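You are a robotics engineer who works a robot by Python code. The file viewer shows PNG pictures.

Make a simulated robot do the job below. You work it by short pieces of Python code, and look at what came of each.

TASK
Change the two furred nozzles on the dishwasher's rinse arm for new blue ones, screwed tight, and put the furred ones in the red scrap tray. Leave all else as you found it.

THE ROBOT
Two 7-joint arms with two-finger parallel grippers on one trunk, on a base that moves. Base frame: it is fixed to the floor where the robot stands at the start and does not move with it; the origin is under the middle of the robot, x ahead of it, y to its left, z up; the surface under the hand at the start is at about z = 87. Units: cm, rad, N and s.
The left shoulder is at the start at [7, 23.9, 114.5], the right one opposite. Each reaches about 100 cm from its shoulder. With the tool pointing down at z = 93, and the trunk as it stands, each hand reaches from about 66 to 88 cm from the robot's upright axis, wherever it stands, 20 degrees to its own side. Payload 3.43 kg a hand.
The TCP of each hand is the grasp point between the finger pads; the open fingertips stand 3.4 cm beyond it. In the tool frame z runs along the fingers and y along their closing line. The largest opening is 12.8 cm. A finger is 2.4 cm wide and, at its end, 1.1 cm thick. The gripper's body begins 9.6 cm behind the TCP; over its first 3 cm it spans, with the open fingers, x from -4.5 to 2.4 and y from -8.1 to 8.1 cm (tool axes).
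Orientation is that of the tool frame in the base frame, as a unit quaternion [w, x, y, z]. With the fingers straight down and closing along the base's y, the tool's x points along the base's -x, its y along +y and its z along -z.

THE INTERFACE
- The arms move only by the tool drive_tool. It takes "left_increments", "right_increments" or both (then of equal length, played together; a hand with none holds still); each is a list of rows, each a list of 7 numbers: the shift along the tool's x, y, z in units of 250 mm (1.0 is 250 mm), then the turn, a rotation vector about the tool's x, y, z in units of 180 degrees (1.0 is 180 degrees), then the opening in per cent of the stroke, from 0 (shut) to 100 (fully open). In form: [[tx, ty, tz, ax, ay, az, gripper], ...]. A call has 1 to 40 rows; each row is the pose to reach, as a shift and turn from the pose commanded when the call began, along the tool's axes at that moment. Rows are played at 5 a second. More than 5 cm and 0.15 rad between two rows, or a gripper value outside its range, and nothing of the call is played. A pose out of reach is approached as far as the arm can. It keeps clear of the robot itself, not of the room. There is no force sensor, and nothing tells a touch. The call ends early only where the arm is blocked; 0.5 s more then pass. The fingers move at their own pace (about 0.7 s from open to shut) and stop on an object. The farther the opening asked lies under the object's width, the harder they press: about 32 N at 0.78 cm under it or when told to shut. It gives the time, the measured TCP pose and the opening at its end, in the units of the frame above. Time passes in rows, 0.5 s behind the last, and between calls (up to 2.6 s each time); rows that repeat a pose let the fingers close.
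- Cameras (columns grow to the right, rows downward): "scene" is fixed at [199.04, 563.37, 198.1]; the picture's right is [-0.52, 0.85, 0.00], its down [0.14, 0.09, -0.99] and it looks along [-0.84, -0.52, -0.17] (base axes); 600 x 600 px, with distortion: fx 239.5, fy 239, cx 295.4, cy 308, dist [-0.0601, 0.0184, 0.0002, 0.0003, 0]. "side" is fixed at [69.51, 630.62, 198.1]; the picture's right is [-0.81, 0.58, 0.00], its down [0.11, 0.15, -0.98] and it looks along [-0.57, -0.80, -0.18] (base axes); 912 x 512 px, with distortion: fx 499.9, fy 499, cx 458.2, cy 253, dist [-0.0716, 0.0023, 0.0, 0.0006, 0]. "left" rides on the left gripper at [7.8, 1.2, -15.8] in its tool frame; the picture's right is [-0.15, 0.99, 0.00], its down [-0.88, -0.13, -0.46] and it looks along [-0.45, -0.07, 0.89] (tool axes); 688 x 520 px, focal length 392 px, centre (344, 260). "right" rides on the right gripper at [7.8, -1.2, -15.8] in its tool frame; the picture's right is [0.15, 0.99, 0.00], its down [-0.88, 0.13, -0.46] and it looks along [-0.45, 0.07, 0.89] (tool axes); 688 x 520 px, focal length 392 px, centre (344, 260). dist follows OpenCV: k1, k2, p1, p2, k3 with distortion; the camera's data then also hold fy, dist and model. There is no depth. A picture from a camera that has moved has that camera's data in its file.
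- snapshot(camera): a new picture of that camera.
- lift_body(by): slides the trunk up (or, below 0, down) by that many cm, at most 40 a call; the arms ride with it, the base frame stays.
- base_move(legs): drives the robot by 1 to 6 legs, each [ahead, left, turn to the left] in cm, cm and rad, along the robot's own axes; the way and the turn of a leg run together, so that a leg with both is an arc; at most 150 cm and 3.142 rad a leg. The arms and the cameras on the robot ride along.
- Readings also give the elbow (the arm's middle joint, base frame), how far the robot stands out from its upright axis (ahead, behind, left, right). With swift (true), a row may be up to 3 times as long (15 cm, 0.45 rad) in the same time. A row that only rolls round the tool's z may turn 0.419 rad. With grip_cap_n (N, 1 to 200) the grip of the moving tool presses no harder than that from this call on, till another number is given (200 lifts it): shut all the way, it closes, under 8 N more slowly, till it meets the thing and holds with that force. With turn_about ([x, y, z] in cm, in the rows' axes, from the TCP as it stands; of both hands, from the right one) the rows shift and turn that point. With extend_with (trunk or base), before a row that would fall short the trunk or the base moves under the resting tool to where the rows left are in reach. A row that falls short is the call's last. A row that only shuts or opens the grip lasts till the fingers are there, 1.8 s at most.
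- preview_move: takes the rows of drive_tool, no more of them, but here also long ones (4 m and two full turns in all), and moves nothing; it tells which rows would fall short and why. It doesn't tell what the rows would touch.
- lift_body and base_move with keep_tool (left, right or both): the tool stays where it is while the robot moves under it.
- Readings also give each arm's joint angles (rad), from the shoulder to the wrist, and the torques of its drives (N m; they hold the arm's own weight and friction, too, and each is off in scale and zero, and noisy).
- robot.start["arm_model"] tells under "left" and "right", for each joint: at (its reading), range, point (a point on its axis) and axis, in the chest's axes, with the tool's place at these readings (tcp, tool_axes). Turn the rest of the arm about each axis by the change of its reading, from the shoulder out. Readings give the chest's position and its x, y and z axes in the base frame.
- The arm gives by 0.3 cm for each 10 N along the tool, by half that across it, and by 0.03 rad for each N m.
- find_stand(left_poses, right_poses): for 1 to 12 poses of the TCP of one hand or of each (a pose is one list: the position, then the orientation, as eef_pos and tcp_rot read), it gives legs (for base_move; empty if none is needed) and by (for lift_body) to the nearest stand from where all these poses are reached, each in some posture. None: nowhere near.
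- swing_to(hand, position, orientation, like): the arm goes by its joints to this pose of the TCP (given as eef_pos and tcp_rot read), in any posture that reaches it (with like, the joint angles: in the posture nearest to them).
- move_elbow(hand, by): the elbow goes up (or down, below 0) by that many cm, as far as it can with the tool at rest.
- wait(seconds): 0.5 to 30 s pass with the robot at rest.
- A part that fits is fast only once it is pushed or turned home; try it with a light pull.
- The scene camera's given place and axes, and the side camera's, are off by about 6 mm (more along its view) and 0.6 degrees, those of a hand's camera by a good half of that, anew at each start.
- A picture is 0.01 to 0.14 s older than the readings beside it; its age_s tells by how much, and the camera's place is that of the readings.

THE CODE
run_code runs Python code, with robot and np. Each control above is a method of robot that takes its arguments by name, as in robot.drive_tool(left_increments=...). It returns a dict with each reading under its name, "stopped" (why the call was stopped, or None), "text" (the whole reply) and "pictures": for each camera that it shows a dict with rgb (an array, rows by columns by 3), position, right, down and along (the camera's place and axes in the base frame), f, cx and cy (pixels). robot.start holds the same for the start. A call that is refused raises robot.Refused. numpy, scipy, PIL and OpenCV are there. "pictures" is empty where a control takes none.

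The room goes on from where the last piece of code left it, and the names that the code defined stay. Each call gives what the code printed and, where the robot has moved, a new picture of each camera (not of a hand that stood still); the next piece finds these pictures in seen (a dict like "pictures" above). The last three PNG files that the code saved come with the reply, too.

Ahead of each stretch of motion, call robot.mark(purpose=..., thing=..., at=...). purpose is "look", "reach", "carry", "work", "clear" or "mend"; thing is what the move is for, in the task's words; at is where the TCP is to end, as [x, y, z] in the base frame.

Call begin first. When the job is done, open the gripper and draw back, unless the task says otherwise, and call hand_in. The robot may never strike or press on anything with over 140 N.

Request:
begin()

```text
The code runs in /workdir/runs/start0.
time_s: 0.0
left_eef_pos: [59.9, -6.78, 105.57]
left_tcp_rot: [-0.001, 0.001, 1.0, 0.001]
left_opening: 12.79
left_joint angles: [1.791, 0.103, -1.484, 1.422, -1.37, 1.709, -1.798]
left_joint torques: [25.47, 2.63, 12.62, -1.89, 0.11, -0.11, 0.03]
left_elbow: [48.75, 25.37, 124.36]
right_eef_pos: [41.12, -44.03, 108.52]
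right_tcp_rot: [-0.001, 0.0, 1.0, 0.0]
right_opening: 12.8
right_joint angles: [-0.094, 2.047, 0.29, 2.147, -1.079, 1.457, -2.501]
right_joint torques: [5.84, 14.75, 8.66, -1.56, 0.0, -0.25, -0.08]
right_elbow: [12.23, -61.75, 134.67]
trunk travel left (down, up): [-62.5, 31.5]
robot x, y, heading: [0.05, 0.32, -0.001]
stands out: [64.5, 29.9, 31.6, 70.6]
chest position: [0.38, -0.27, 114.48]
chest axes: [[1.0, 0.0, -0.0035], [0.0, 1.0, 0.0019], [0.0035, -0.0019, 1.0]]
at 0 s; pictures: scene, right, left, side
```

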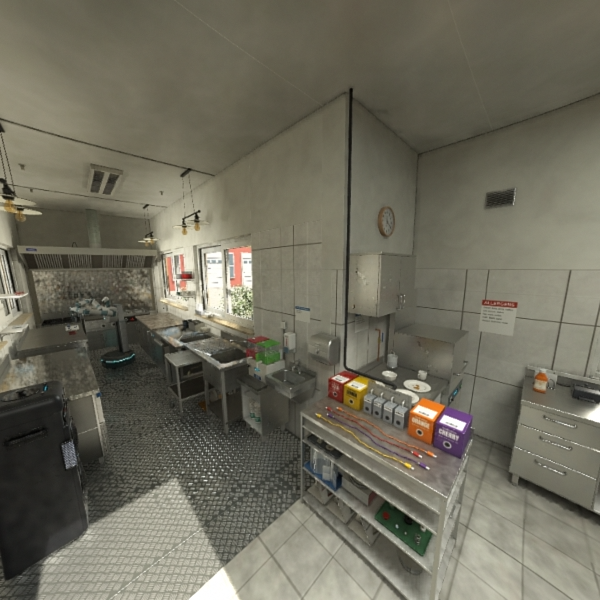

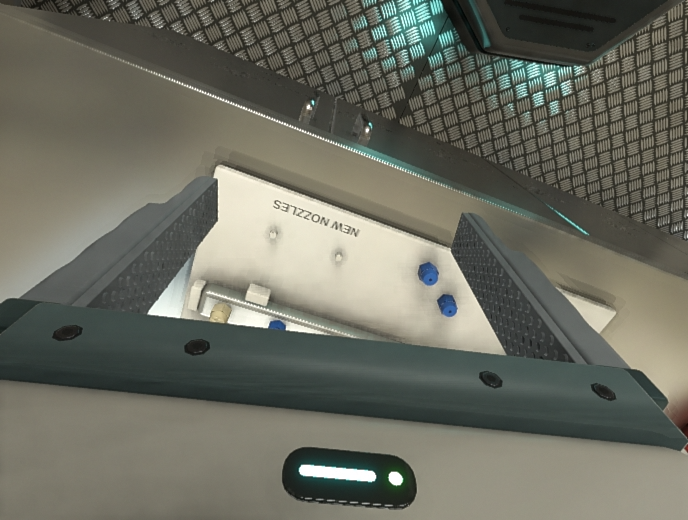

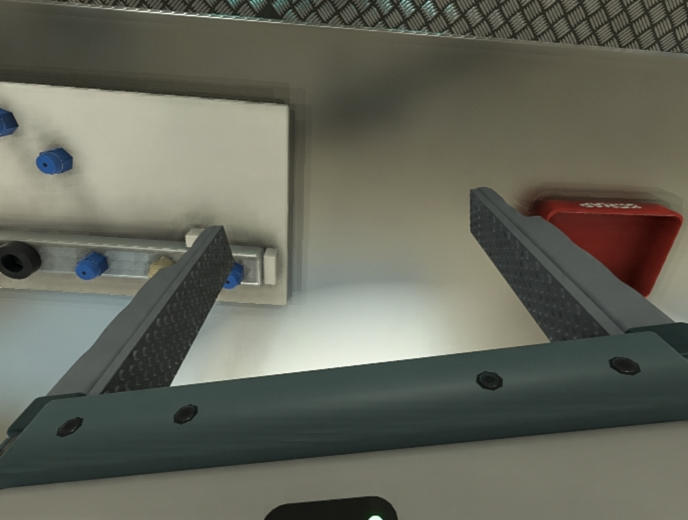

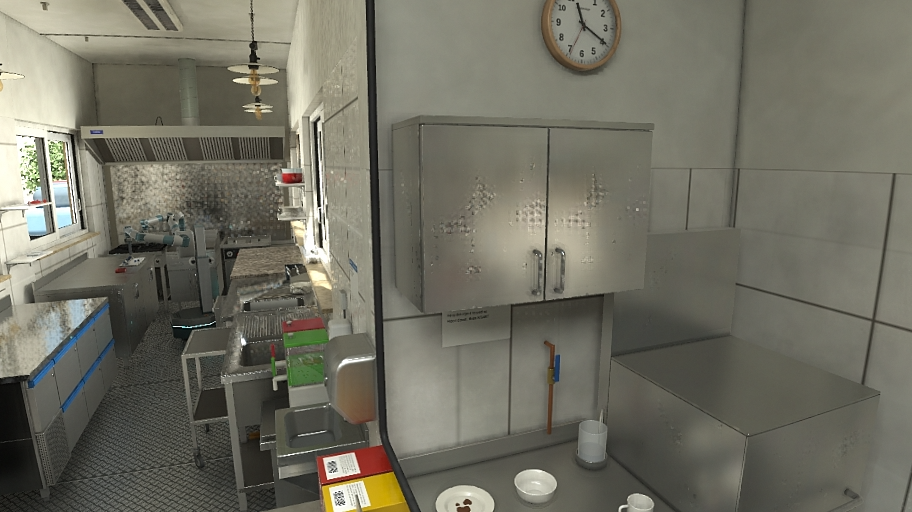

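```python
import numpy as np, cv2, json
from PIL import Image
S=robot.start
print(S.keys())
for k,v in S['pictures'].items():
    print(k,{a:(b if a!='rgb' else b.shape) for a,b in v.items()})
print(json.dumps(S['arm_model'],default=lambda o:np.array(o).tolist()))
def up(img,name,box=None,s=2):
    im=Image.fromarray(np.asarray(img).astype(np.uint8))
    if box: im=im.crop(box)
    im=im.resize((int(im.width*s),int(im.height*s)),Image.LANCZOS); im.save(name)
up(S['pictures']['left']['rgb'],'l.png',(0,60,400,360),3)
up(S['pictures']['right']['rgb'],'r.png',(150,130,650,380),2.5)
up(S['pictures']['side']['rgb'],'s.png',(60,180,260,350),5)
```

```text
dict_keys(['stopped', 'text', 'time_s', 'left_eef_pos', 'left_tcp_rot', 'left_opening', 'left_joint angles', 'left_joint torques', 'left_elbow', 'right_eef_pos', 'right_tcp_rot', 'right_opening', 'right_joint angles', 'right_joint torques', 'right_elbow', 'trunk travel left (down, up)', 'robot x, y, heading', 'stands out', 'chest position', 'chest axes', 'pictures', 'arm_model'])
scene {'position': array([199.04, 563.37, 198.1 ]), 'right': array([-0.5233,  0.8522,  0.    ]), 'down': array([ 0.1443,  0.0886, -0.9856]), 'along': array([-0.8399, -0.5157, -0.1693]), 'f': 239.5, 'cx': 295.4, 'cy': 308.0, 'fy': 239.0, 'dist': array([-0.0601,  0.0184,  0.0002,  0.0003,  0.    ]), 'model': 'radial', 'age_s': 0.11, 'rgb': (600, 600, 3)}
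right {'position': array([ 33.39, -45.29, 124.23]), 'right': array([-0.1476,  0.989 ,  0.0023]), 'down': array([0.8815, 0.1305, 0.4539]), 'along': array([ 0.4486,  0.0691, -0.891 ]), 'f': 391.6, 'cx': 344.0, 'cy': 260.0, 'age_s': 0.113, 'rgb': (520, 688, 3)}
left {'position': array([ 52.11,  -5.75, 121.45]), 'right': array([1.471e-01, 9.891e-01, 8.000e-04]), 'down': array([ 0.8817, -0.1314,  0.453 ]), 'along': array([ 0.4483, -0.066 , -0.8914]), 'f': 391.6, 'cx': 344.0, 'cy': 260.0, 'age_s': 0.121, 'rgb': (520, 688, 3)}
side {'position': array([ 69.51, 630.62, 198.1 ]), 'right': array([-0.8135,  0.5816,  0.    ]), 'down': array([ 0.1057,  0.1479, -0.9833]), 'along': array([-0.5719, -0.7999, -0.1818]), 'f': 499.9, 'cx': 458.2, 'cy': 253.0, 'fy': 499.0, 'dist': array([-0.0716,  0.0023,  0.    ,  0.0006,  0.    ]), 'model': 'radial', 'age_s': 0.113, 'rgb': (512, 912, 3)}
{"left": {"at": [1.79141, 0.10297, -1.48283, 1.42314, -1.37043, 1.70885, -1.79734], "range": [[-1.15192, 2.96706], [-0.40143, 2.56563], [-2.56563, 2.56563], [0.03491, 2.51327], [-2.86234, 2.86234], [-2.00713, 2.00713], [-3.00197, 3.00197]], "point": [[6.6, 16.55, 0.03], [6.6, 24.17, 0.01], [19.06, 25.49, 2.85], [48.41, 25.35, 9.84], [53.89, 15.77, 12.02], [58.98, -6.31, 15.26], [59.01, -6.33, 9.76]], "axis": [[0.0, -1.0, 0.0019], [-0.2222, 0.0019, 0.975], [-0.9698, -0.1032, -0.2209], [0.2302, -0.0893, -0.969], [-0.2221, 0.9647, -0.1417], [0.9743, 0.2251, 0.0053], [-0.0061, 0.0028, 1.0]], "slides": [false, false, false, false, false, false, false], "tcp": [59.12, -6.38, -8.34], "tool_axes": [[-1.0, -0.0004, -0.0061], [-0.0004, 1.0, -0.0028], [0.0061, -0.0028, -1.0]]}, "right": {"at": [-0.09425, 2.04727, 0.29007, 2.14675, -1.07792, 1.457, -2.50158], "range": [[-1.15192, 2.96706], [-0.40143, 2.56563], [-2.56563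, 2.56563], [0.03491, 2.51327], [-2.86234, 2.86234], [-2.00713, 2.00713], [-3.00197, 3.00197]], "point": [[6.6, -16.11, 0.09], [6.6, -23.72, 0.11], [7.13, -35.13, 6.0], [11.57, -61.32, 20.29], [22.0, -57.13, 20.65], [40.25, -43.54, 18.12], [40.28, -43.55, 12.62]], "axis": [[0.0, -1.0, 0.0019], [-0.9959, 0.0002, 0.0907], [0.0416, -0.8878, 0.4584], [-0.2076, 0.4411, 0.8731], [0.797, 0.5937, -0.1104], [-0.5979, 0.8016, -0.0053], [0.0057, -0.0024, -1.0]], "slides": [false, false, false, false, false, false, false], "tcp": [40.38, -43.59, -5.48], "tool_axes": [[-1.0, -0.0008, -0.0057], [-0.0007, 1.0, -0.0024], [0.0057, -0.0024, -1.0]]}}
at 0 s; pictures: l.png, r.png, s.png
```

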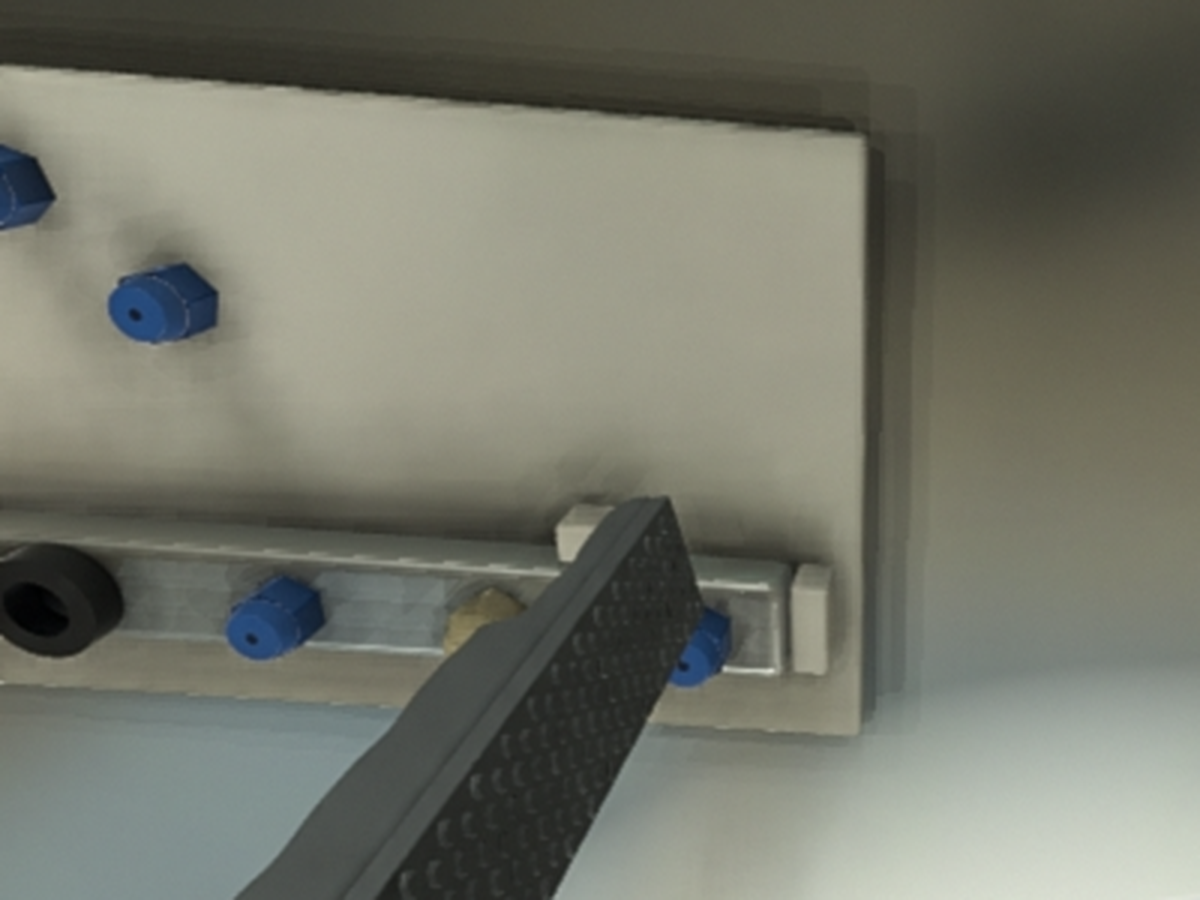

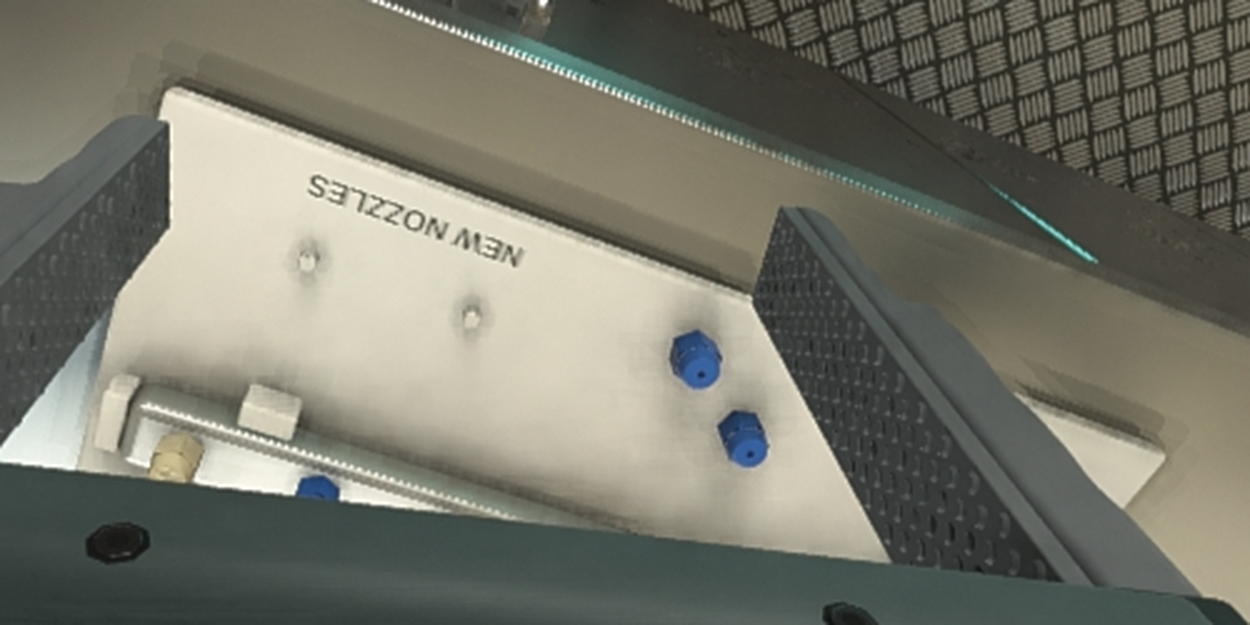

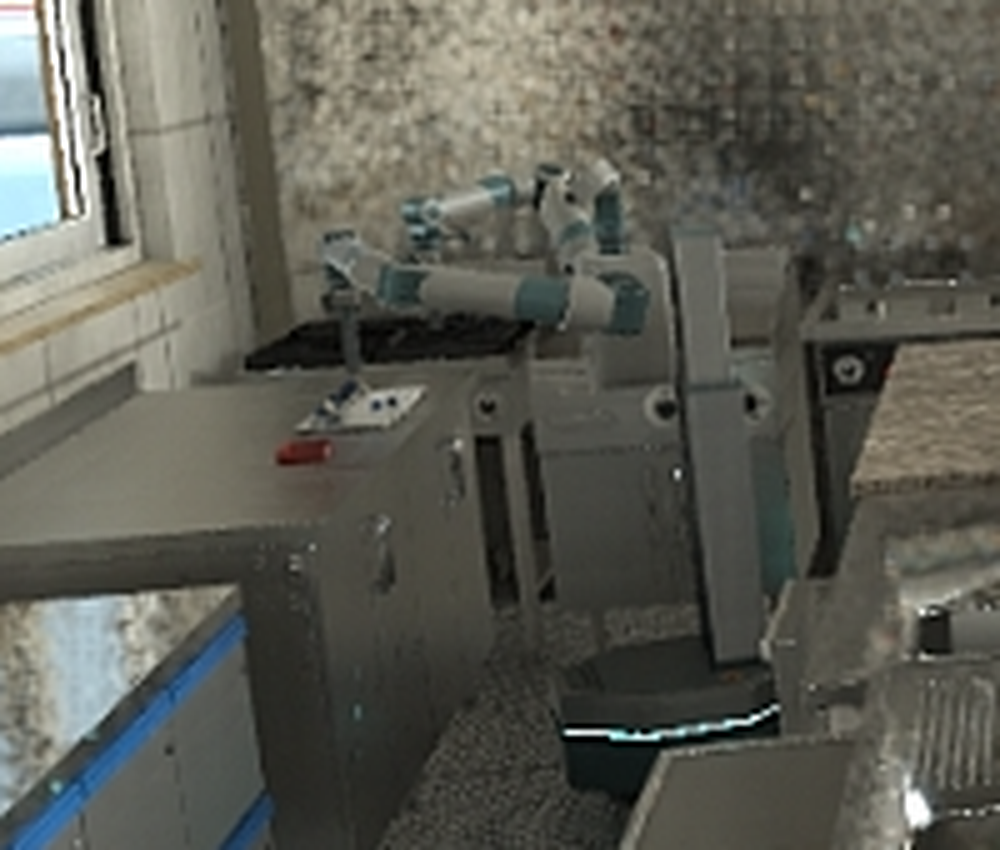

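```python
def ray(p,u,v):
    d=np.array(p['along'])+np.array(p['right'])*(u-p['cx'])/p['f']+np.array(p['down'])*(v-p['cy'])/p['f']
    return np.array(p['position'],float),d/np.linalg.norm(d)
def atz(p,u,v,z):
    o,d=ray(p,u,v); return o+d*(z-o[2])/d[2]
def tri(obs):
    A=np.zeros((3,3));b=np.zeros(3)
    rs=[ray(*o) for o in obs]
    for o,d in rs:
        M=np.eye(3)-np.outer(d,d);A+=M;b+=M@o
    x=np.linalg.solve(A,b)
    return x,[round(float(np.linalg.norm(np.cross(x-o,d))),3) for o,d in rs]
def proj(p,X):
    r=np.array(X,float)-p['position']; z=r@p['along']
    return np.array([p['cx']+p['f']*(r@p['right'])/z,p['cy']+p['f']*(r@p['down'])/z])
np.set_printoptions(precision=3,suppress=True)
L0=S['pictures']['left'];R0=S['pictures']['right']
print('new nozzle tip',tri([(L0,45,165),(R0,450,311.5)]))
print('board corner',tri([(L0,288.5,104.5),(R0,616,311)]))
for n,(u,v) in dict(hub=(12,263),b1=(84,273),fur=(156,273),b2=(228,282)).items(): print(n,atz(L0,u,v,92.5),atz(L0,u,v,91))
for n,(u,v) in dict(fur=(218,320),b=(277,330)).items(): print(n,atz(R0,u,v,92.5),atz(R0,u,v,91))
for n,(u,v) in dict(new1=(430.5,280),new2=(450,311.5),p1=(273,234),p2=(338,257),c=(216,165)).items(): print(n,atz(R0,u,v,91),atz(R0,u,v,88))
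for n,(u,v) in dict(t1=(540,202),t2=(683,212),t3=(648,296)).items(): print(n,atz(L0,u,v,90),atz(L0,u,v,87))
up(S['pictures']['left']['rgb'],'l.png',(450,150,688,350),4)
up(S['pictures']['right']['rgb'],'r.png',(170,200,370,350),5)
```

```text
new nozzle tip (array([ 55.662, -30.603,  89.597]), [0.367, 0.367])
board corner (array([ 54.367, -10.606,  86.897]), [0.26, 0.26])
hub [ 62.872 -35.253  92.5  ] [ 63.43  -36.781  91.   ]
b1 [ 64.652 -29.754  92.5  ] [ 65.302 -30.997  91.   ]
fur [ 65.547 -23.753  92.5  ] [ 66.244 -24.686  91.   ]
b2 [ 67.292 -17.995  92.5  ] [ 68.079 -18.63   91.   ]
fur [ 57.747 -54.132  92.5  ] [ 58.899 -54.55   91.   ]
b [ 58.117 -48.297  92.5  ] [ 59.286 -48.439  91.   ]
new1 [ 51.053 -34.017  91.   ] [ 52.648 -32.999  88.   ]
new2 [ 54.375 -31.13   91.   ] [ 56.269 -29.852  88.   ]
p1 [ 48.42  -49.577  91.   ] [ 49.777 -49.964  88.   ]
p2 [ 49.888 -43.323  91.   ] [ 51.378 -43.146  88.   ]
c [ 42.777 -54.77   91.   ] [ 43.624 -55.626  88.   ]
t1 [64.956  8.973 90.   ] [66.181 10.377 87.   ]
t2 [67.651 21.051 90.   ] [69.133 23.607 87.   ]
t3 [75.946 19.797 90.   ] [78.219 22.234 87.   ]
at 0 s; pictures: l.png, r.png
```

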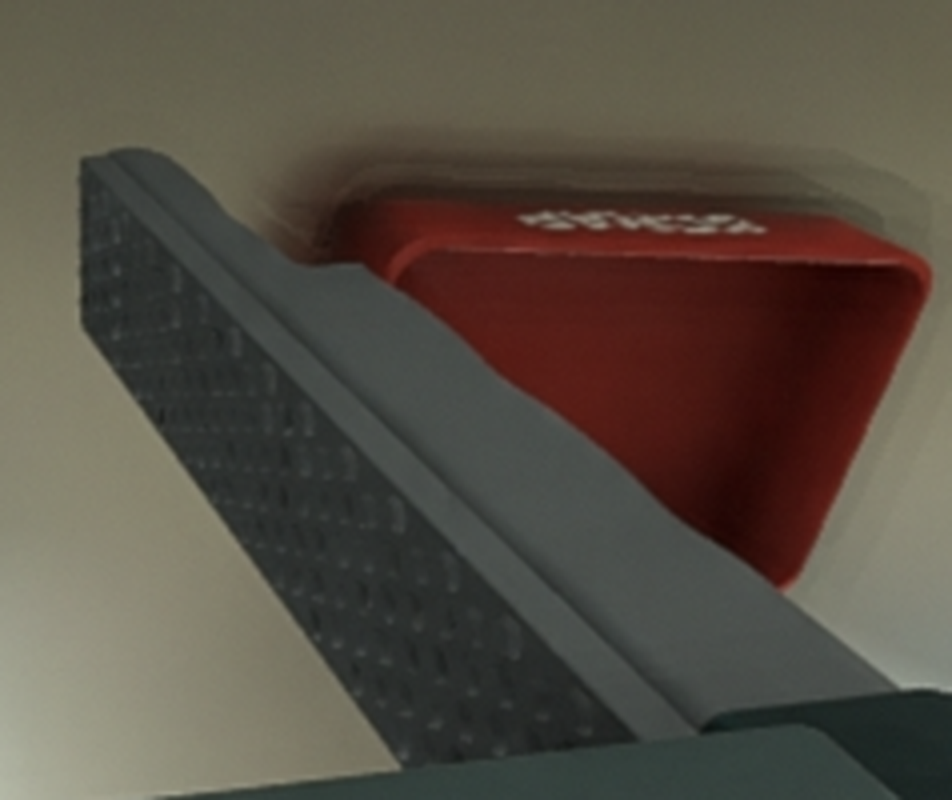

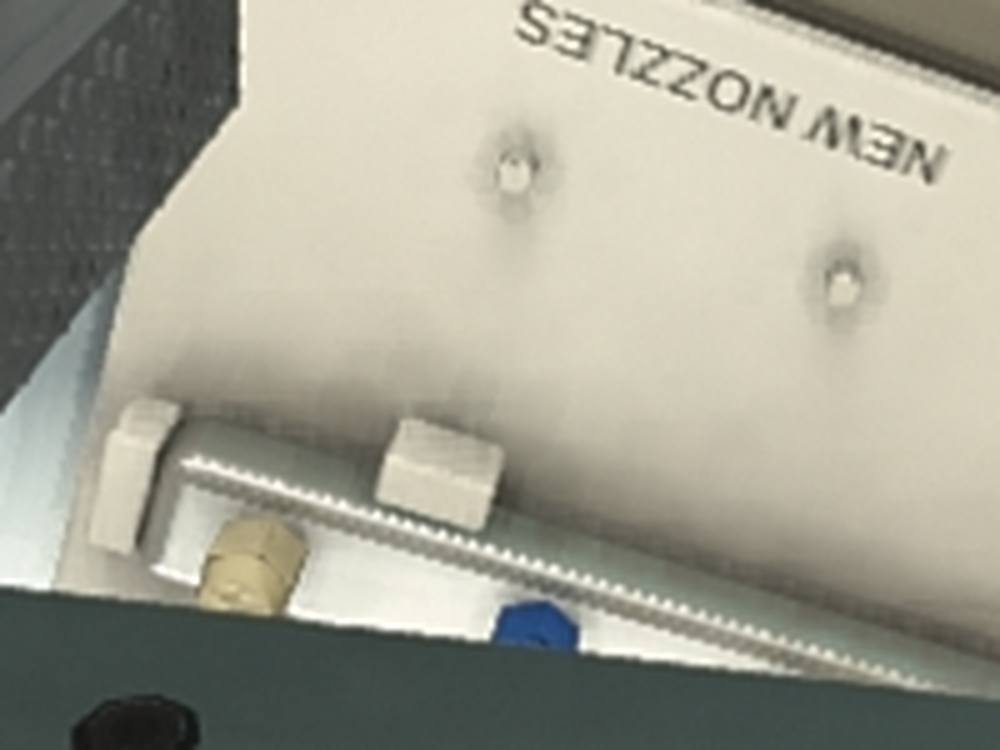

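```python
from scipy.spatial.transform import Rotation as Rot
def q2R(q): return Rot.from_quat([q[1],q[2],q[3],q[0]]).as_matrix()
def R2q(R):
    x,y,z,w=Rot.from_matrix(R).as_quat(); return [w,x,y,z]
RD=np.diag([-1.,1.,-1.])
def Ryaw(yaw,tilt=(0,0,0)): return Rot.from_rotvec(np.array(tilt,float)).as_matrix()@Rot.from_rotvec([0,0,yaw]).as_matrix()@RD
def yaw_of(R,near=0):
    y=np.arctan2(-R[0,1],R[1,1]); return y+2*np.pi*np.round((near-y)/(2*np.pi))
# state per hand: [x,y,z,yaw,tiltx,tilty,opening cm]
CMD={h:np.array(list(S[h+'_eef_pos'])+[0,0,0,12.8]) for h in('left','right')}
def stR(s): return Ryaw(s[3],(s[4],s[5],0))
def rows_from(h,states):
    p0=CMD[h][:3];R0_=stR(CMD[h]);rows=[]
    for s in states:
        t=R0_.T@(np.array(s[:3])-p0)/25.
        rv=Rot.from_matrix(R0_.T@stR(s)).as_rotvec()/np.pi
        rows.append([float(a) for a in list(t)+list(rv)]+[float(np.clip(s[6]/12.8*100,0,100))])
    return rows
def ease(n,r=0.25):
    t=(np.arange(n)+0.5)/n
    v=np.minimum(1,np.minimum(t,1-t)/r) if r>0 else np.ones(n)
    return np.cumsum(v)/v.sum()
def line(a,b,n,r=0.25):
    a=np.array(a,float);b=np.array(b,float)
    return [a+(b-a)*s for s in ease(n,r)]
LOG=[];PICS=[]
def show(r,h='right'):
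    R=q2R(r[h+'_tcp_rot'])
    print('t',r['time_s'],'stopped',r['stopped'],h,'pos',np.array(r[h+'_eef_pos']),'err',np.array(r[h+'_eef_pos'])-CMD[h][:3],'yaw %.3f (cmd %.3f)'%(yaw_of(R,CMD[h][3]),CMD[h][3]),'zaxis',R[:,2],'open',r[h+'_opening'])
    print('   q',np.array(r[h+'_joint angles']),'tau',np.array(r[h+'_joint torques']),'elbow',np.array(r[h+'_elbow']))
def go(right=None,left=None,tag='',**kw):
    a={}
    if right is not None: a['right_increments']=rows_from('right',right)
    if left is not None: a['left_increments']=rows_from('left',left)
    r=robot.drive_tool(**a,**kw)
    if right is not None: CMD['right']=np.array(right[-1],float)
    if left is not None: CMD['left']=np.array(left[-1],float)
    LOG.append((tag,r,CMD['right'].copy()))
    if right is not None: show(r,'right')
    if left is not None: show(r,'left')
    if r['stopped']: print(r['text'])
    return r
def prev(right=None,left=None):
    a={}
    if right is not None: a['right_increments']=rows_from('right',right)
    if left is not None: a['left_increments']=rows_from('left',left)
    r=robot.preview_move(**a); print(r['text'] if isinstance(r,dict) else r); return r
hovA=[59,-54.7,101.5,-5.4,0,0,4.5]
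pathA=line(CMD['right'],hovA,40,0.05)
r=prev(right=pathA)
parkL=[50,42,110,-0.7,0,0,12.8]
r=prev(left=line(CMD['left'],parkL,15))
print(robot.find_stand(right_poses=[[71,14.5,96]+R2q(Ryaw(0))]))
print(robot.find_stand(right_poses=[[71,14.5,96]+R2q(Ryaw(0,(0.15,-0.25,0)))]))
```

```text
right hand would fall short: row 24, 25, 26, 27, 28, 29, 30, 31, 32, 33, 34, 35, 36, 37, 38, 39, 40 (row 24: joint 7 at its end (1 is at the shoulder); short by 0.3 cm and 2.635 rad; another posture of the arm reaches the last pose; with extend_with the robot looks for a place from which the rows are in reach)
left hand would fall short: row 15 (row 15: joint 6, 7 at its end (1 is at the shoulder); short by 0.4 cm and 0.0 rad; another posture of the arm reaches the last pose; with extend_with the robot looks for a place from which the rows are in reach)
{'stopped': None, 'text': 'legs: [[22.5, 7.5, 0.0]]\nby: 0.0', 'legs': [[22.5, 7.5, 0.0]], 'by': 0.0, 'pictures': {}}
{'stopped': None, 'text': 'legs: [[15.0, 0.0, 0.0]]\nby: 0.0', 'legs': [[15.0, 0.0, 0.0]], 'by': 0.0, 'pictures': {}}
at 0 s; pictures: scene, side
```

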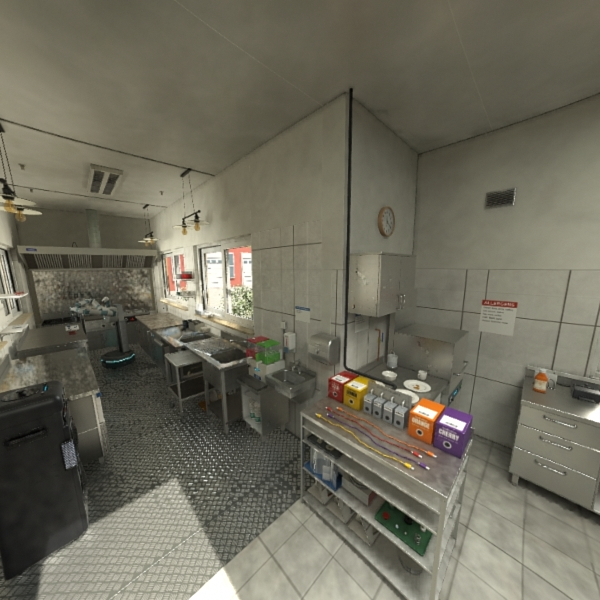

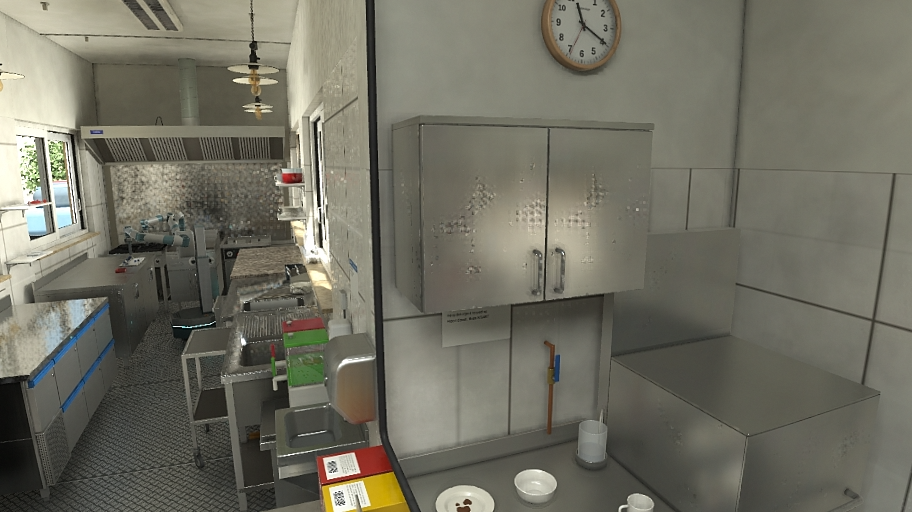

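```python
def rows_from(h,states,start=None):
    st=CMD[h] if start is None else np.array(start,float)
    p0=st[:3];R0_=stR(st);rows=[];last=np.zeros(3)
    for s in states:
        t=R0_.T@(np.array(s[:3])-p0)/25.
        rv=Rot.from_matrix(R0_.T@stR(s)).as_rotvec()
        a=np.linalg.norm(rv)
        if a>1e-9:
            c=[rv/a*(a+2*np.pi*k) for k in(-1,0,1)]
            rv=min(c,key=lambda x:np.linalg.norm(x-last))
        last=rv
        rows.append([float(a) for a in list(t)+list(rv/np.pi)]+[float(np.clip(s[6]/12.8*100,0,100))])
    return rows
r=prev(right=pathA)
for yw in(-5.7,-6.0):
    r=prev(right=line(CMD['right'],[59,-54.7,101.5,yw,0,0,4.5],8,0)+[np.array([59,-54.7,93,yw,0,0,4.5])])
for tl in[(0,0),(0.1,-0.17),(0.15,-0.25),(0.22,-0.37)]:
  for z in (96,100):
    print(tl,z,end=' ')
    r=prev(right=line(CMD['right'],[55,-40,104,-2,0,0,4],3,0)+line([55,-40,104,-2,0,0,4],[70.5,14,z,-1,tl[0],tl[1],4],6,0))
for pk in ([50,42,110,0,0,0,12.8],[55,45,108,0.3,0,0,12.8],[52,48,108,0,0,0,12.8]):
    r=prev(left=line(CMD['left'],pk,15))
```

```text
every row is in reach
every row is in reach
every row is in reach
(0, 0) 96 right hand would fall short: row 6, 7, 8, 9 (row 6: joint 1, 2 at its end (1 is at the shoulder); short by 4.9 cm and 0.087 rad; the last pose is in reach with the trunk moved by 20.0 cm; with extend_with the robot looks for a place from which the rows are in reach)
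(0, 0) 100 right hand would fall short: row 6, 7, 8, 9 (row 6: joint 1, 2 at its end (1 is at the shoulder); short by 4.7 cm and 0.087 rad; the last pose is in reach with the trunk moved by 25.0 cm; with extend_with the robot looks for a place from which the rows are in reach)
(0.1, -0.17) 96 right hand would fall short: row 6, 7, 8, 9 (row 6: the arm would meet the other arm; short by 4.0 cm and 0.07 rad; the last pose is in reach with the trunk moved by 15.0 cm; with extend_with the robot looks for a place from which the rows are in reach)
(0.1, -0.17) 100 right hand would fall short: row 6, 7, 8, 9 (row 6: joint 1, 2 at its end (1 is at the shoulder); short by 3.1 cm and 0.052 rad; the last pose is in reach with the trunk moved by 20.0 cm; with extend_with the robot looks for a place from which the rows are in reach)
(0.15, -0.25) 96 right hand would fall short: row 6, 7, 8, 9 (row 6: the arm would meet the other arm; short by 3.6 cm and 0.07 rad; the last pose is in reach with the trunk moved by 15.0 cm; with extend_with the robot looks for a place from which the rows are in reach)
(0.15, -0.25) 100 right hand would fall short: row 6, 7, 8, 9 (row 6: the arm would meet the other arm; short by 2.6 cm and 0.052 rad; the last pose is in reach with the trunk moved by 20.0 cm; with extend_with the robot looks for a place from which the rows are in reach)
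(0.22, -0.37) 96 right hand would fall short: row 6, 7, 8, 9 (row 6: the arm would meet the other arm; short by 2.8 cm and 0.052 rad; the last pose is in reach with the trunk moved by 15.0 cm; with extend_with the robot looks for a place from which the rows are in reach)
(0.22, -0.37) 100 right hand would fall short: row 6, 7, 8, 9 (row 6: the arm would meet the other arm; short by 2.1 cm and 0.035 rad; the last pose is in reach with the trunk moved by 20.0 cm; with extend_with the robot looks for a place from which the rows are in reach)
every row is in reach
every row is in reach
every row is in reach
at 0 s; pictures: scene, side
```

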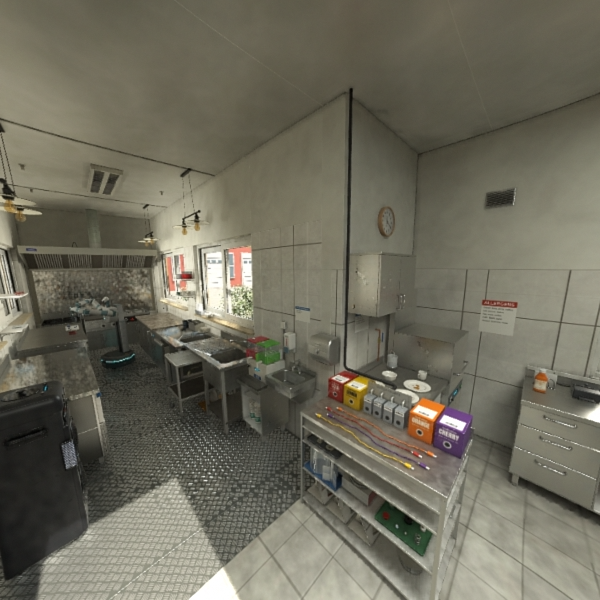

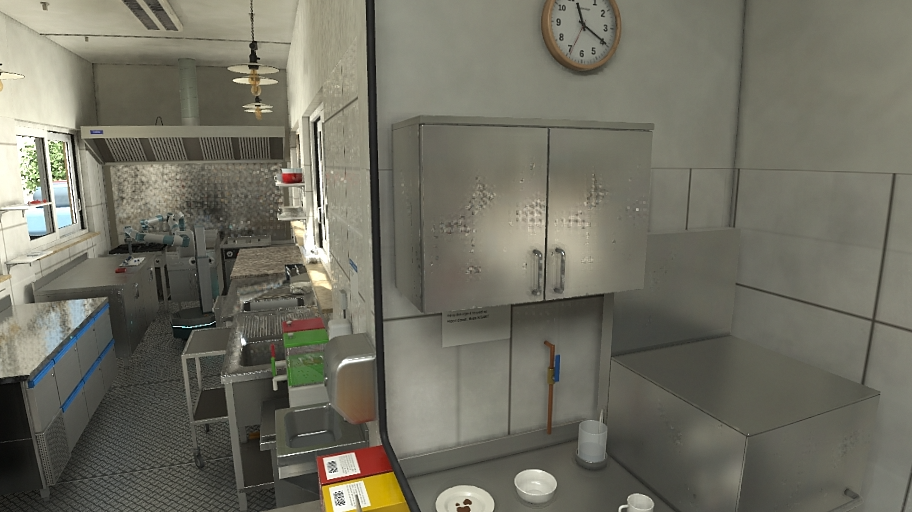

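```python
from scipy.optimize import least_squares
AM=S['arm_model']
def fk(h,q,full=False):
    m=AM[h];R=np.eye(3);t=np.zeros(3);pts=[]
    for i in range(7):
        a=np.array(m['axis'][i]);a=a/np.linalg.norm(a);p=np.array(m['point'][i])
        pts.append(R@p+t)
        Ri=Rot.from_rotvec(a*(q[i]-m['at'][i])).as_matrix()
        t=R@(p-Ri@p)+t;R=R@Ri
    P=R@np.array(m['tcp'])+t;RR=R@np.array(m['tool_axes']).T
    return (P,RR,pts) if full else (P,RR)
CH=np.array(S['chest position'])
def ik(h,pos,zax,dz,n=25,seed=0):
    rng=np.random.default_rng(seed);rg=np.array(AM[h]['range']);best=None
    tgt=np.array(pos)-CH-[0,0,dz]
    for k in range(n):
        q0=rng.uniform(rg[:6,0],rg[:6,1])
        def f(q,w):
            P,R=fk(h,list(q)+[0]);u=(q-rg[:6].mean(1))/(rg[:6,1]-rg[:6,0])*2
            return np.r_[P-tgt,30*(R[:,2]-zax),w*u**5]
        s=least_squares(f,q0,bounds=(rg[:6,0],rg[:6,1]),args=(0.3,),max_nfev=60)
        e=np.linalg.norm(s.fun[:6]);mar=np.minimum(s.x-rg[:6,0],rg[:6,1]-s.x).min()
        if best is None or s.cost<best[0]: best=(s.cost,e,mar,s.x)
    return best
for dz in(0,10,15,20,25):
    for name,pos,tl in[('tray',[70.5,14,96],(0,0,0)),('tray',[70.5,14,96],(0.15,-0.25,0)),('tray',[70.5,14,96],(0.3,-0.4,0)),('B',[66.3,-24.7,93],(0,0,0))]:
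        b=ik('right',pos,Ryaw(0,tl)[:,2],dz,n=5)
        print(dz,name,tl,'err %.2f margin %.2f'%b[1:3],b[3],'elbow',fk('right',list(b[3])+[0],True)[2][3]+CH+[0,0,dz])
for dz in (0,10):
    b=ik('left',[66.3,-24.7,93],np.array([0,0,-1]),dz,n=5);print('left B',dz,b)
```

```text
0 tray (0, 0, 0) err 0.01 margin 0.17 [ 1.698 -0.234 -1.715  0.699 -1.355  1.555] elbow [ 47.608 -10.904 119.418]
0 tray (0.15, -0.25, 0) err 0.00 margin 0.38 [ 1.668 -0.023 -1.623  1.182  1.502 -1.328] elbow [ 49.525 -19.712 118.697]
0 tray (0.3, -0.4, 0) err 0.00 margin 0.49 [ 1.594  0.089 -1.551  1.408  1.268 -1.211] elbow [ 49.915 -24.558 115.807]
0 B (0, 0, 0) err 0.00 margin 0.56 [ 1.746  0.669 -1.805  1.559 -1.427  1.45 ] elbow [ 42.114 -48.06  120.208]
10 tray (0, 0, 0) err 0.01 margin 0.17 [ 1.524 -0.232 -1.666  0.699 -1.532  1.482] elbow [ 47.861 -10.97  122.462]
10 tray (0.15, -0.25, 0) err 0.00 margin 0.38 [ 1.479 -0.025 -1.595  1.174  1.313 -1.287] elbow [ 49.541 -19.646 120.719]
10 tray (0.3, -0.4, 0) err 0.00 margin 0.49 [ 1.393  0.084 -1.522  1.387  1.073 -1.18 ] elbow [ 49.314 -24.341 117.306]
10 B (0, 0, 0) err 0.00 margin 0.61 [ 1.525  0.668 -1.719  1.537  1.544 -1.394] elbow [ 42.549 -47.997 122.622]
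15 tray (0, 0, 0) err 0.01 margin 0.15 [ 1.427 -0.251 -1.617  0.644  1.499 -1.454] elbow [ 47.241 -10.2   123.737]
15 tray (0.15, -0.25, 0) err 0.00 margin 0.37 [ 1.382 -0.035 -1.574  1.139  1.221 -1.263] elbow [ 48.942 -19.251 121.709]
15 tray (0.3, -0.4, 0) err 0.00 margin 0.48 [ 1.293  0.074 -1.502  1.349  0.983 -1.155] elbow [ 48.391 -23.942 118.164]
15 B (0, 0, 0) err 0.00 margin 0.65 [ 1.418  0.655 -1.68   1.5    1.466 -1.362] elbow [ 42.461 -47.533 123.912]
20 tray (0, 0, 0) err 0.01 margin 0.11 [ 1.34  -0.29  -1.584  0.539  1.414 -1.41 ] elbow [ 46.046  -8.618 125.482]
20 tray (0.15, -0.25, 0) err 0.00 margin 0.35 [ 1.288 -0.051 -1.551  1.081  1.135 -1.231] elbow [ 47.954 -18.559 122.883]
20 tray (0.3, -0.4, 0) err 0.00 margin 0.46 [ 1.198  0.059 -1.482  1.291  0.903 -1.117] elbow [ 47.131 -23.306 119.331]
20 B (0, 0, 0) err 0.00 margin 0.68 [ 1.312  0.634 -1.637  1.445  1.391 -1.33 ] elbow [ 42.173 -46.767 125.203]
25 tray (0, 0, 0) err 0.07 margin 0.02 [ 1.266 -0.379 -1.588  0.318 -1.75   1.333] elbow [ 43.81   -5.125 128.053]
25 tray (0.15, -0.25, 0) err 0.00 margin 0.32 [ 1.2   -0.076 -1.53   0.998  1.062 -1.184] elbow [ 46.648 -17.489 124.436]
25 tray (0.3, -0.4, 0) err 0.00 margin 0.44 [ 1.112  0.038 -1.467  1.211  0.837 -1.061] elbow [ 45.674 -22.385 120.997]
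25 B (0, 0, 0) err 0.00 margin 0.71 [ 1.208  0.604 -1.589  1.37   1.32  -1.296] elbow [ 41.696 -45.659 126.524]
left B 0 (np.float64(1.2643530735937478), np.float64(1.5590367823805131), np.float64(7.16093850883226e-15), array([ 1.602, -0.401, -1.572,  0.632, -1.545,  1.558]))
left B 10 (np.float64(1.641275262932892), np.float64(1.7853275415126315), np.float64(2.153277556260491e-13), array([ 1.432, -0.401, -1.571,  0.621, -1.69 ,  1.465]))
at 0 s; pictures: none, as the robot has not moved
```

```python
def ik7(h,pos,R,qref,w=0.3):
    rg=np.array(AM[h]['range']);tgt=np.array(pos)-CH;qref=np.array(qref,float)
    def f(q):
        P,RR=fk(h,q)
        return np.r_[P-tgt,30*Rot.from_matrix(RR@R.T).as_rotvec(),w*(q-qref)*[1,0.1,1,0.1,0.1,0.1,0.01]]
    s=least_squares(f,np.clip(qref,rg[:,0]+.01,rg[:,1]-.01),bounds=(rg[:,0],rg[:,1]))
    return s.x,np.linalg.norm(s.fun[:6])
q0=np.array(S['right_joint angles'])
for pos,yw,q7 in[([57,-53,107],-1.6,-1),([59,-54.7,93],-5.4,2.6),([59,-54.7,93],-0.3,-2.6),([66.3,-24.7,93],-4.9,2.6),([52,-33.5,91],-4.9,2.6)]:
  for q1 in(1.6,1.9):
    q,e=ik7('right',pos,Ryaw(yw),[q1,1.2,-q1,1.6,-1.4,1.45,q7])
    print(pos,yw,q,'%.3f'%e,'elbow',fk('right',q,True)[2][3]+CH)
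qs,e=ik7('right',[57,-53,107],Ryaw(-1.6),[1.9,1.2,-1.9,1.6,-1.4,1.45,-1])
for s in np.linspace(0,1,9):
    P,R,pts=fk('right',q0+(qs-q0)*s,True);print(P+CH,R[:,2],pts[3]+CH)
```

```text
[57, -53, 107] -1.6 [ 1.8    1.163 -1.462  1.532 -1.485  1.895 -1.154] 0.000 elbow [ 26.317 -62.021 119.606]
[57, -53, 107] -1.6 [ 2.039  1.157 -1.805  1.532 -1.389  1.777 -1.17 ] 0.000 elbow [ 25.246 -61.922 123.131]
[59, -54.7, 93] -5.4 [ 1.618  1.185 -1.589  1.513 -1.552  1.6    2.586] 0.000 elbow [ 26.106 -62.445 115.559]
[59, -54.7, 93] -5.4 [ 1.856  1.167 -1.93   1.513 -1.451  1.484  2.578] 0.000 elbow [ 26.125 -62.178 119.133]
[59, -54.7, 93] -0.3 [ 1.618  1.185 -1.589  1.513 -1.552  1.6   -2.514] 0.000 elbow [ 26.102 -62.447 115.559]
[59, -54.7, 93] -0.3 [ 1.856  1.168 -1.93   1.513 -1.451  1.484 -2.522] 0.000 elbow [ 26.121 -62.18  119.132]
[66.3, -24.7, 93] -4.9 [ 1.615  0.682 -1.592  1.558 -1.533  1.578  2.634] 0.000 elbow [ 42.249 -48.46  116.23 ]
[66.3, -24.7, 93] -4.9 [ 1.828  0.649 -1.941  1.559 -1.355  1.366  2.607] 0.000 elbow [ 42.039 -47.429 122.758]
[52, -33.5, 91] -4.9 [ 1.594  1.061 -1.605  2.048 -1.563  1.553  2.746] 0.000 elbow [ 30.735 -59.779 115.172]
[52, -33.5, 91] -4.9 [ 1.848  1.035 -1.939  2.048 -1.5    1.394  2.739] 0.000 elbow [ 30.845 -59.25  120.304]
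[ 40.768 -43.876 108.997] [ 0.006 -0.003 -1.   ] [ 11.944 -61.596 134.761]
[ 40.131 -49.656 108.438] [ 0.056  0.068 -0.996] [  7.496 -63.943 130.374]
[ 40.029 -53.443 106.238] [ 0.088  0.151 -0.985] [  5.552 -65.626 125.083]
[ 41.182 -55.134 103.303] [ 0.097  0.23  -0.968] [  6.192 -66.604 119.989]
[ 43.684 -55.063 100.716] [ 0.083  0.285 -0.955] [  9.052 -66.874 116.127]
[ 47.134 -53.931  99.361] [ 0.053  0.298 -0.953] [ 13.389 -66.469 114.29 ]
[ 50.913 -52.644  99.78 ] [ 0.02   0.256 -0.967] [ 18.223 -65.452 114.907]
[ 54.405 -52.106 102.259] [-0.001  0.154 -0.988] [ 22.497 -63.905 117.985]
[ 57. -53. 107.] [-0.  0. -1.] [ 25.246 -61.922 123.131]
at 0 s; pictures: none, as the robot has not moved
```

```python
tp=[56.5,-53,109.5];yw=-1.7
qs,e=ik7('right',tp,Ryaw(yw),[1.9,1.2,-1.9,1.6,-1.4,1.45,-1])
robot.mark(purpose='reach',thing='outer furred nozzle on the rinse arm',at=[59,-54.7,93.5])
r=robot.swing_to(hand='right',position=tp,orientation=[float(a) for a in R2q(Ryaw(yw))],like=[float(a) for a in qs])
CMD['right']=np.array(tp+[yw,0,0,12.8]);show(r);print(r['text'])
def snap(tag,cam='right',r=None):
    s=robot.snapshot(camera=cam);p=s['pictures'][cam]
    rr=s if 'right_eef_pos' in s else r
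    p=dict(p);p['tag']=tag
    if rr is not None:
        p['tcp']=np.array(rr[cam+'_eef_pos']);p['R']=q2R(rr[cam+'_tcp_rot']);p['open']=rr[cam+'_opening']
    PIC[tag]=p;return p
PIC={}
p=dict(R0);p['tcp']=np.array(S['right_eef_pos']);p['R']=q2R(S['right_tcp_rot']);p['open']=12.8;PIC['start']=p
p=snap('h1',r=r);print({k:v for k,v in p.items() if k!='rgb'})
```

```text
t 7.1 stopped None right pos [ 56.58 -52.98 109.53] err [0.08 0.02 0.03] yaw -1.700 (cmd -1.700) zaxis [ 0.003  0.003 -1.   ] open 12.8
   q [ 2.004  1.166 -1.665  1.539 -1.407  1.874 -1.051] tau [13.18 -7.6  10.66  2.54  0.12 -0.2  -0.11] elbow [ 25.32 -61.88 122.68]
time_s: 7.1
left_eef_pos: [59.9, -6.78, 105.58]
left_tcp_rot: [-0.001, 0.001, 1.0, 0.001]
left_opening: 12.79
left_joint angles: [1.791, 0.103, -1.485, 1.426, -1.37, 1.707, -1.796]
left_joint torques: [24.66, 2.27, 12.22, -1.75, 0.06, -0.1, 0.02]
left_elbow: [48.82, 25.05, 124.23]
right_eef_pos: [56.58, -52.98, 109.53]
right_tcp_rot: [0.0, 0.751, 0.66, 0.002]
right_opening: 12.8
right_joint angles: [2.004, 1.166, -1.665, 1.539, -1.407, 1.874, -1.051]
right_joint torques: [13.18, -7.6, 10.66, 2.54, 0.12, -0.2, -0.11]
right_elbow: [25.32, -61.88, 122.68]
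trunk travel left (down, up): [-62.5, 31.5]
robot x, y, heading: [0.05, 0.32, -0.001]
stands out: [64.7, 29.9, 31.6, 69.2]
chest position: [0.41, -0.26, 114.7]
chest axes: [[1.0, 0.0, -0.0041], [0.0, 1.0, 0.002], [0.0041, -0.002, 1.0]]
{'position': array([ 56.28, -45.24, 125.25]), 'right': array([1.   , 0.019, 0.   ]), 'down': array([ 0.017, -0.891,  0.454]), 'along': array([ 0.009, -0.454, -0.891]), 'f': 391.6, 'cx': 344.0, 'cy': 260.0, 'age_s': 0.092, 'tag': 'h1', 'tcp': array([ 56.58, -52.98, 109.53]), 'R': array([[ 0.128,  0.992,  0.003],
       [ 0.992, -0.128,  0.003],
       [ 0.003,  0.003, -1.   ]]), 'open': 12.8}
at 7 s; pictures: scene, right, side
```

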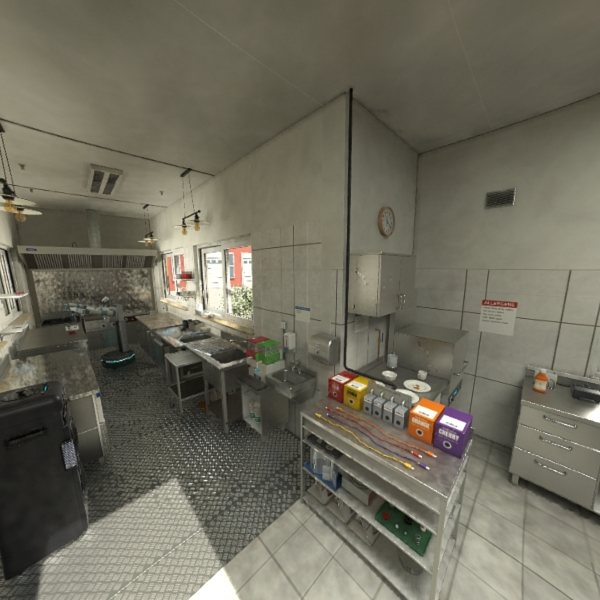

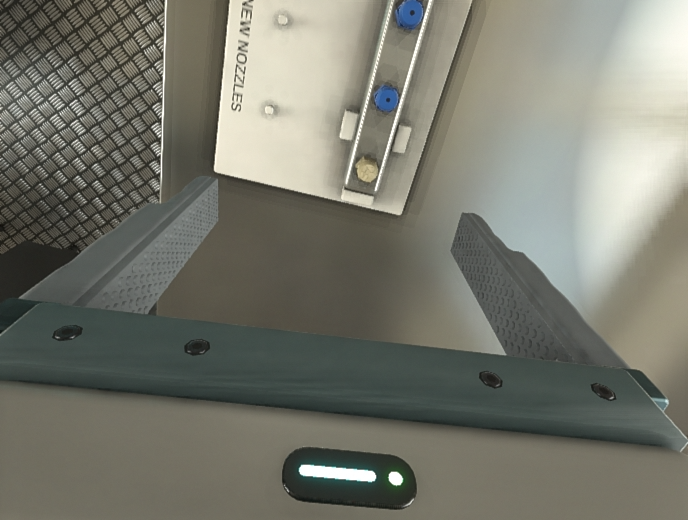

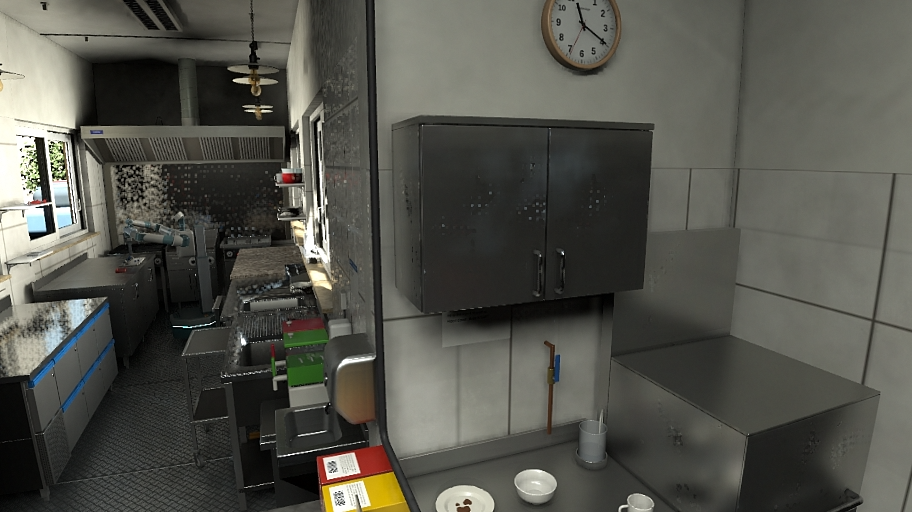

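```python
def zoom(p,name,c,half,s=8,pts=None,grid=10):
    img=p['rgb'] if isinstance(p,dict) else p
    hx,hy=(half,half) if np.isscalar(half) else half
    x0,y0=int(c[0]-hx),int(c[1]-hy);w,h=2*hx,2*hy
    M=np.array([[s,0,-x0*s+(s-1)/2],[0,s,-y0*s+(s-1)/2]],float)
    z=cv2.warpAffine(np.ascontiguousarray(img).astype(np.uint8),M,(w*s,h*s),flags=cv2.INTER_CUBIC)
    T=lambda u,v:(int(round((u-x0)*s+(s-1)/2)),int(round((v-y0)*s+(s-1)/2)))
    if grid:
        for u in range((x0//grid+1)*grid,x0+w,grid):
            cv2.line(z,(T(u,0)[0],0),(T(u,0)[0],8),(255,0,0),1);cv2.putText(z,str(u),(T(u,0)[0]-12,20),0,0.4,(255,0,0),1)
        for v in range((y0//grid+1)*grid,y0+h,grid):
            cv2.line(z,(0,T(0,v)[1]),(8,T(0,v)[1]),(255,0,0),1);cv2.putText(z,str(v),(10,T(0,v)[1]+4),0,0.4,(255,0,0),1)
    for q in (pts or []):
        q=np.atleast_2d(q)
        if len(q)==1: cv2.drawMarker(z,T(*q[0]),(255,0,255),cv2.MARKER_CROSS,10,1)
        else: cv2.polylines(z,[np.array([T(*a) for a in q],np.int32)],True,(0,255,0),1,cv2.LINE_AA)
    if name: Image.fromarray(z).save(name)
    return z
H1=PIC['h1']
print('corner',tri([(R0,216.5,165),(H1,215,172)]))
print('pin1',tri([(R0,273,234.5),(H1,268.5,109.5)]),'pin2',tri([(R0,338.5,257),(H1,282,19.5)]))
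print('A',tri([(R0,218,320),(H1,367,170.5)]))
zoom(H1,'a.png',(378,150),(60,70),7)
zoom(H1,'b.png',(215,200),(40,40),10)
zoom(H1,'c.png',(465,235),(40,40),10)
```

```text
corner (array([ 43.826, -55.508,  87.219]), [0.284, 0.284])
pin1 (array([ 49.67 , -49.582,  88.342]), [0.331, 0.331]) pin2 (array([ 51.235, -42.763,  88.316]), [0.35, 0.35])
A (array([ 58.433, -54.051,  91.542]), [0.336, 0.336])
at 7 s; pictures: a.png, b.png, c.png
```

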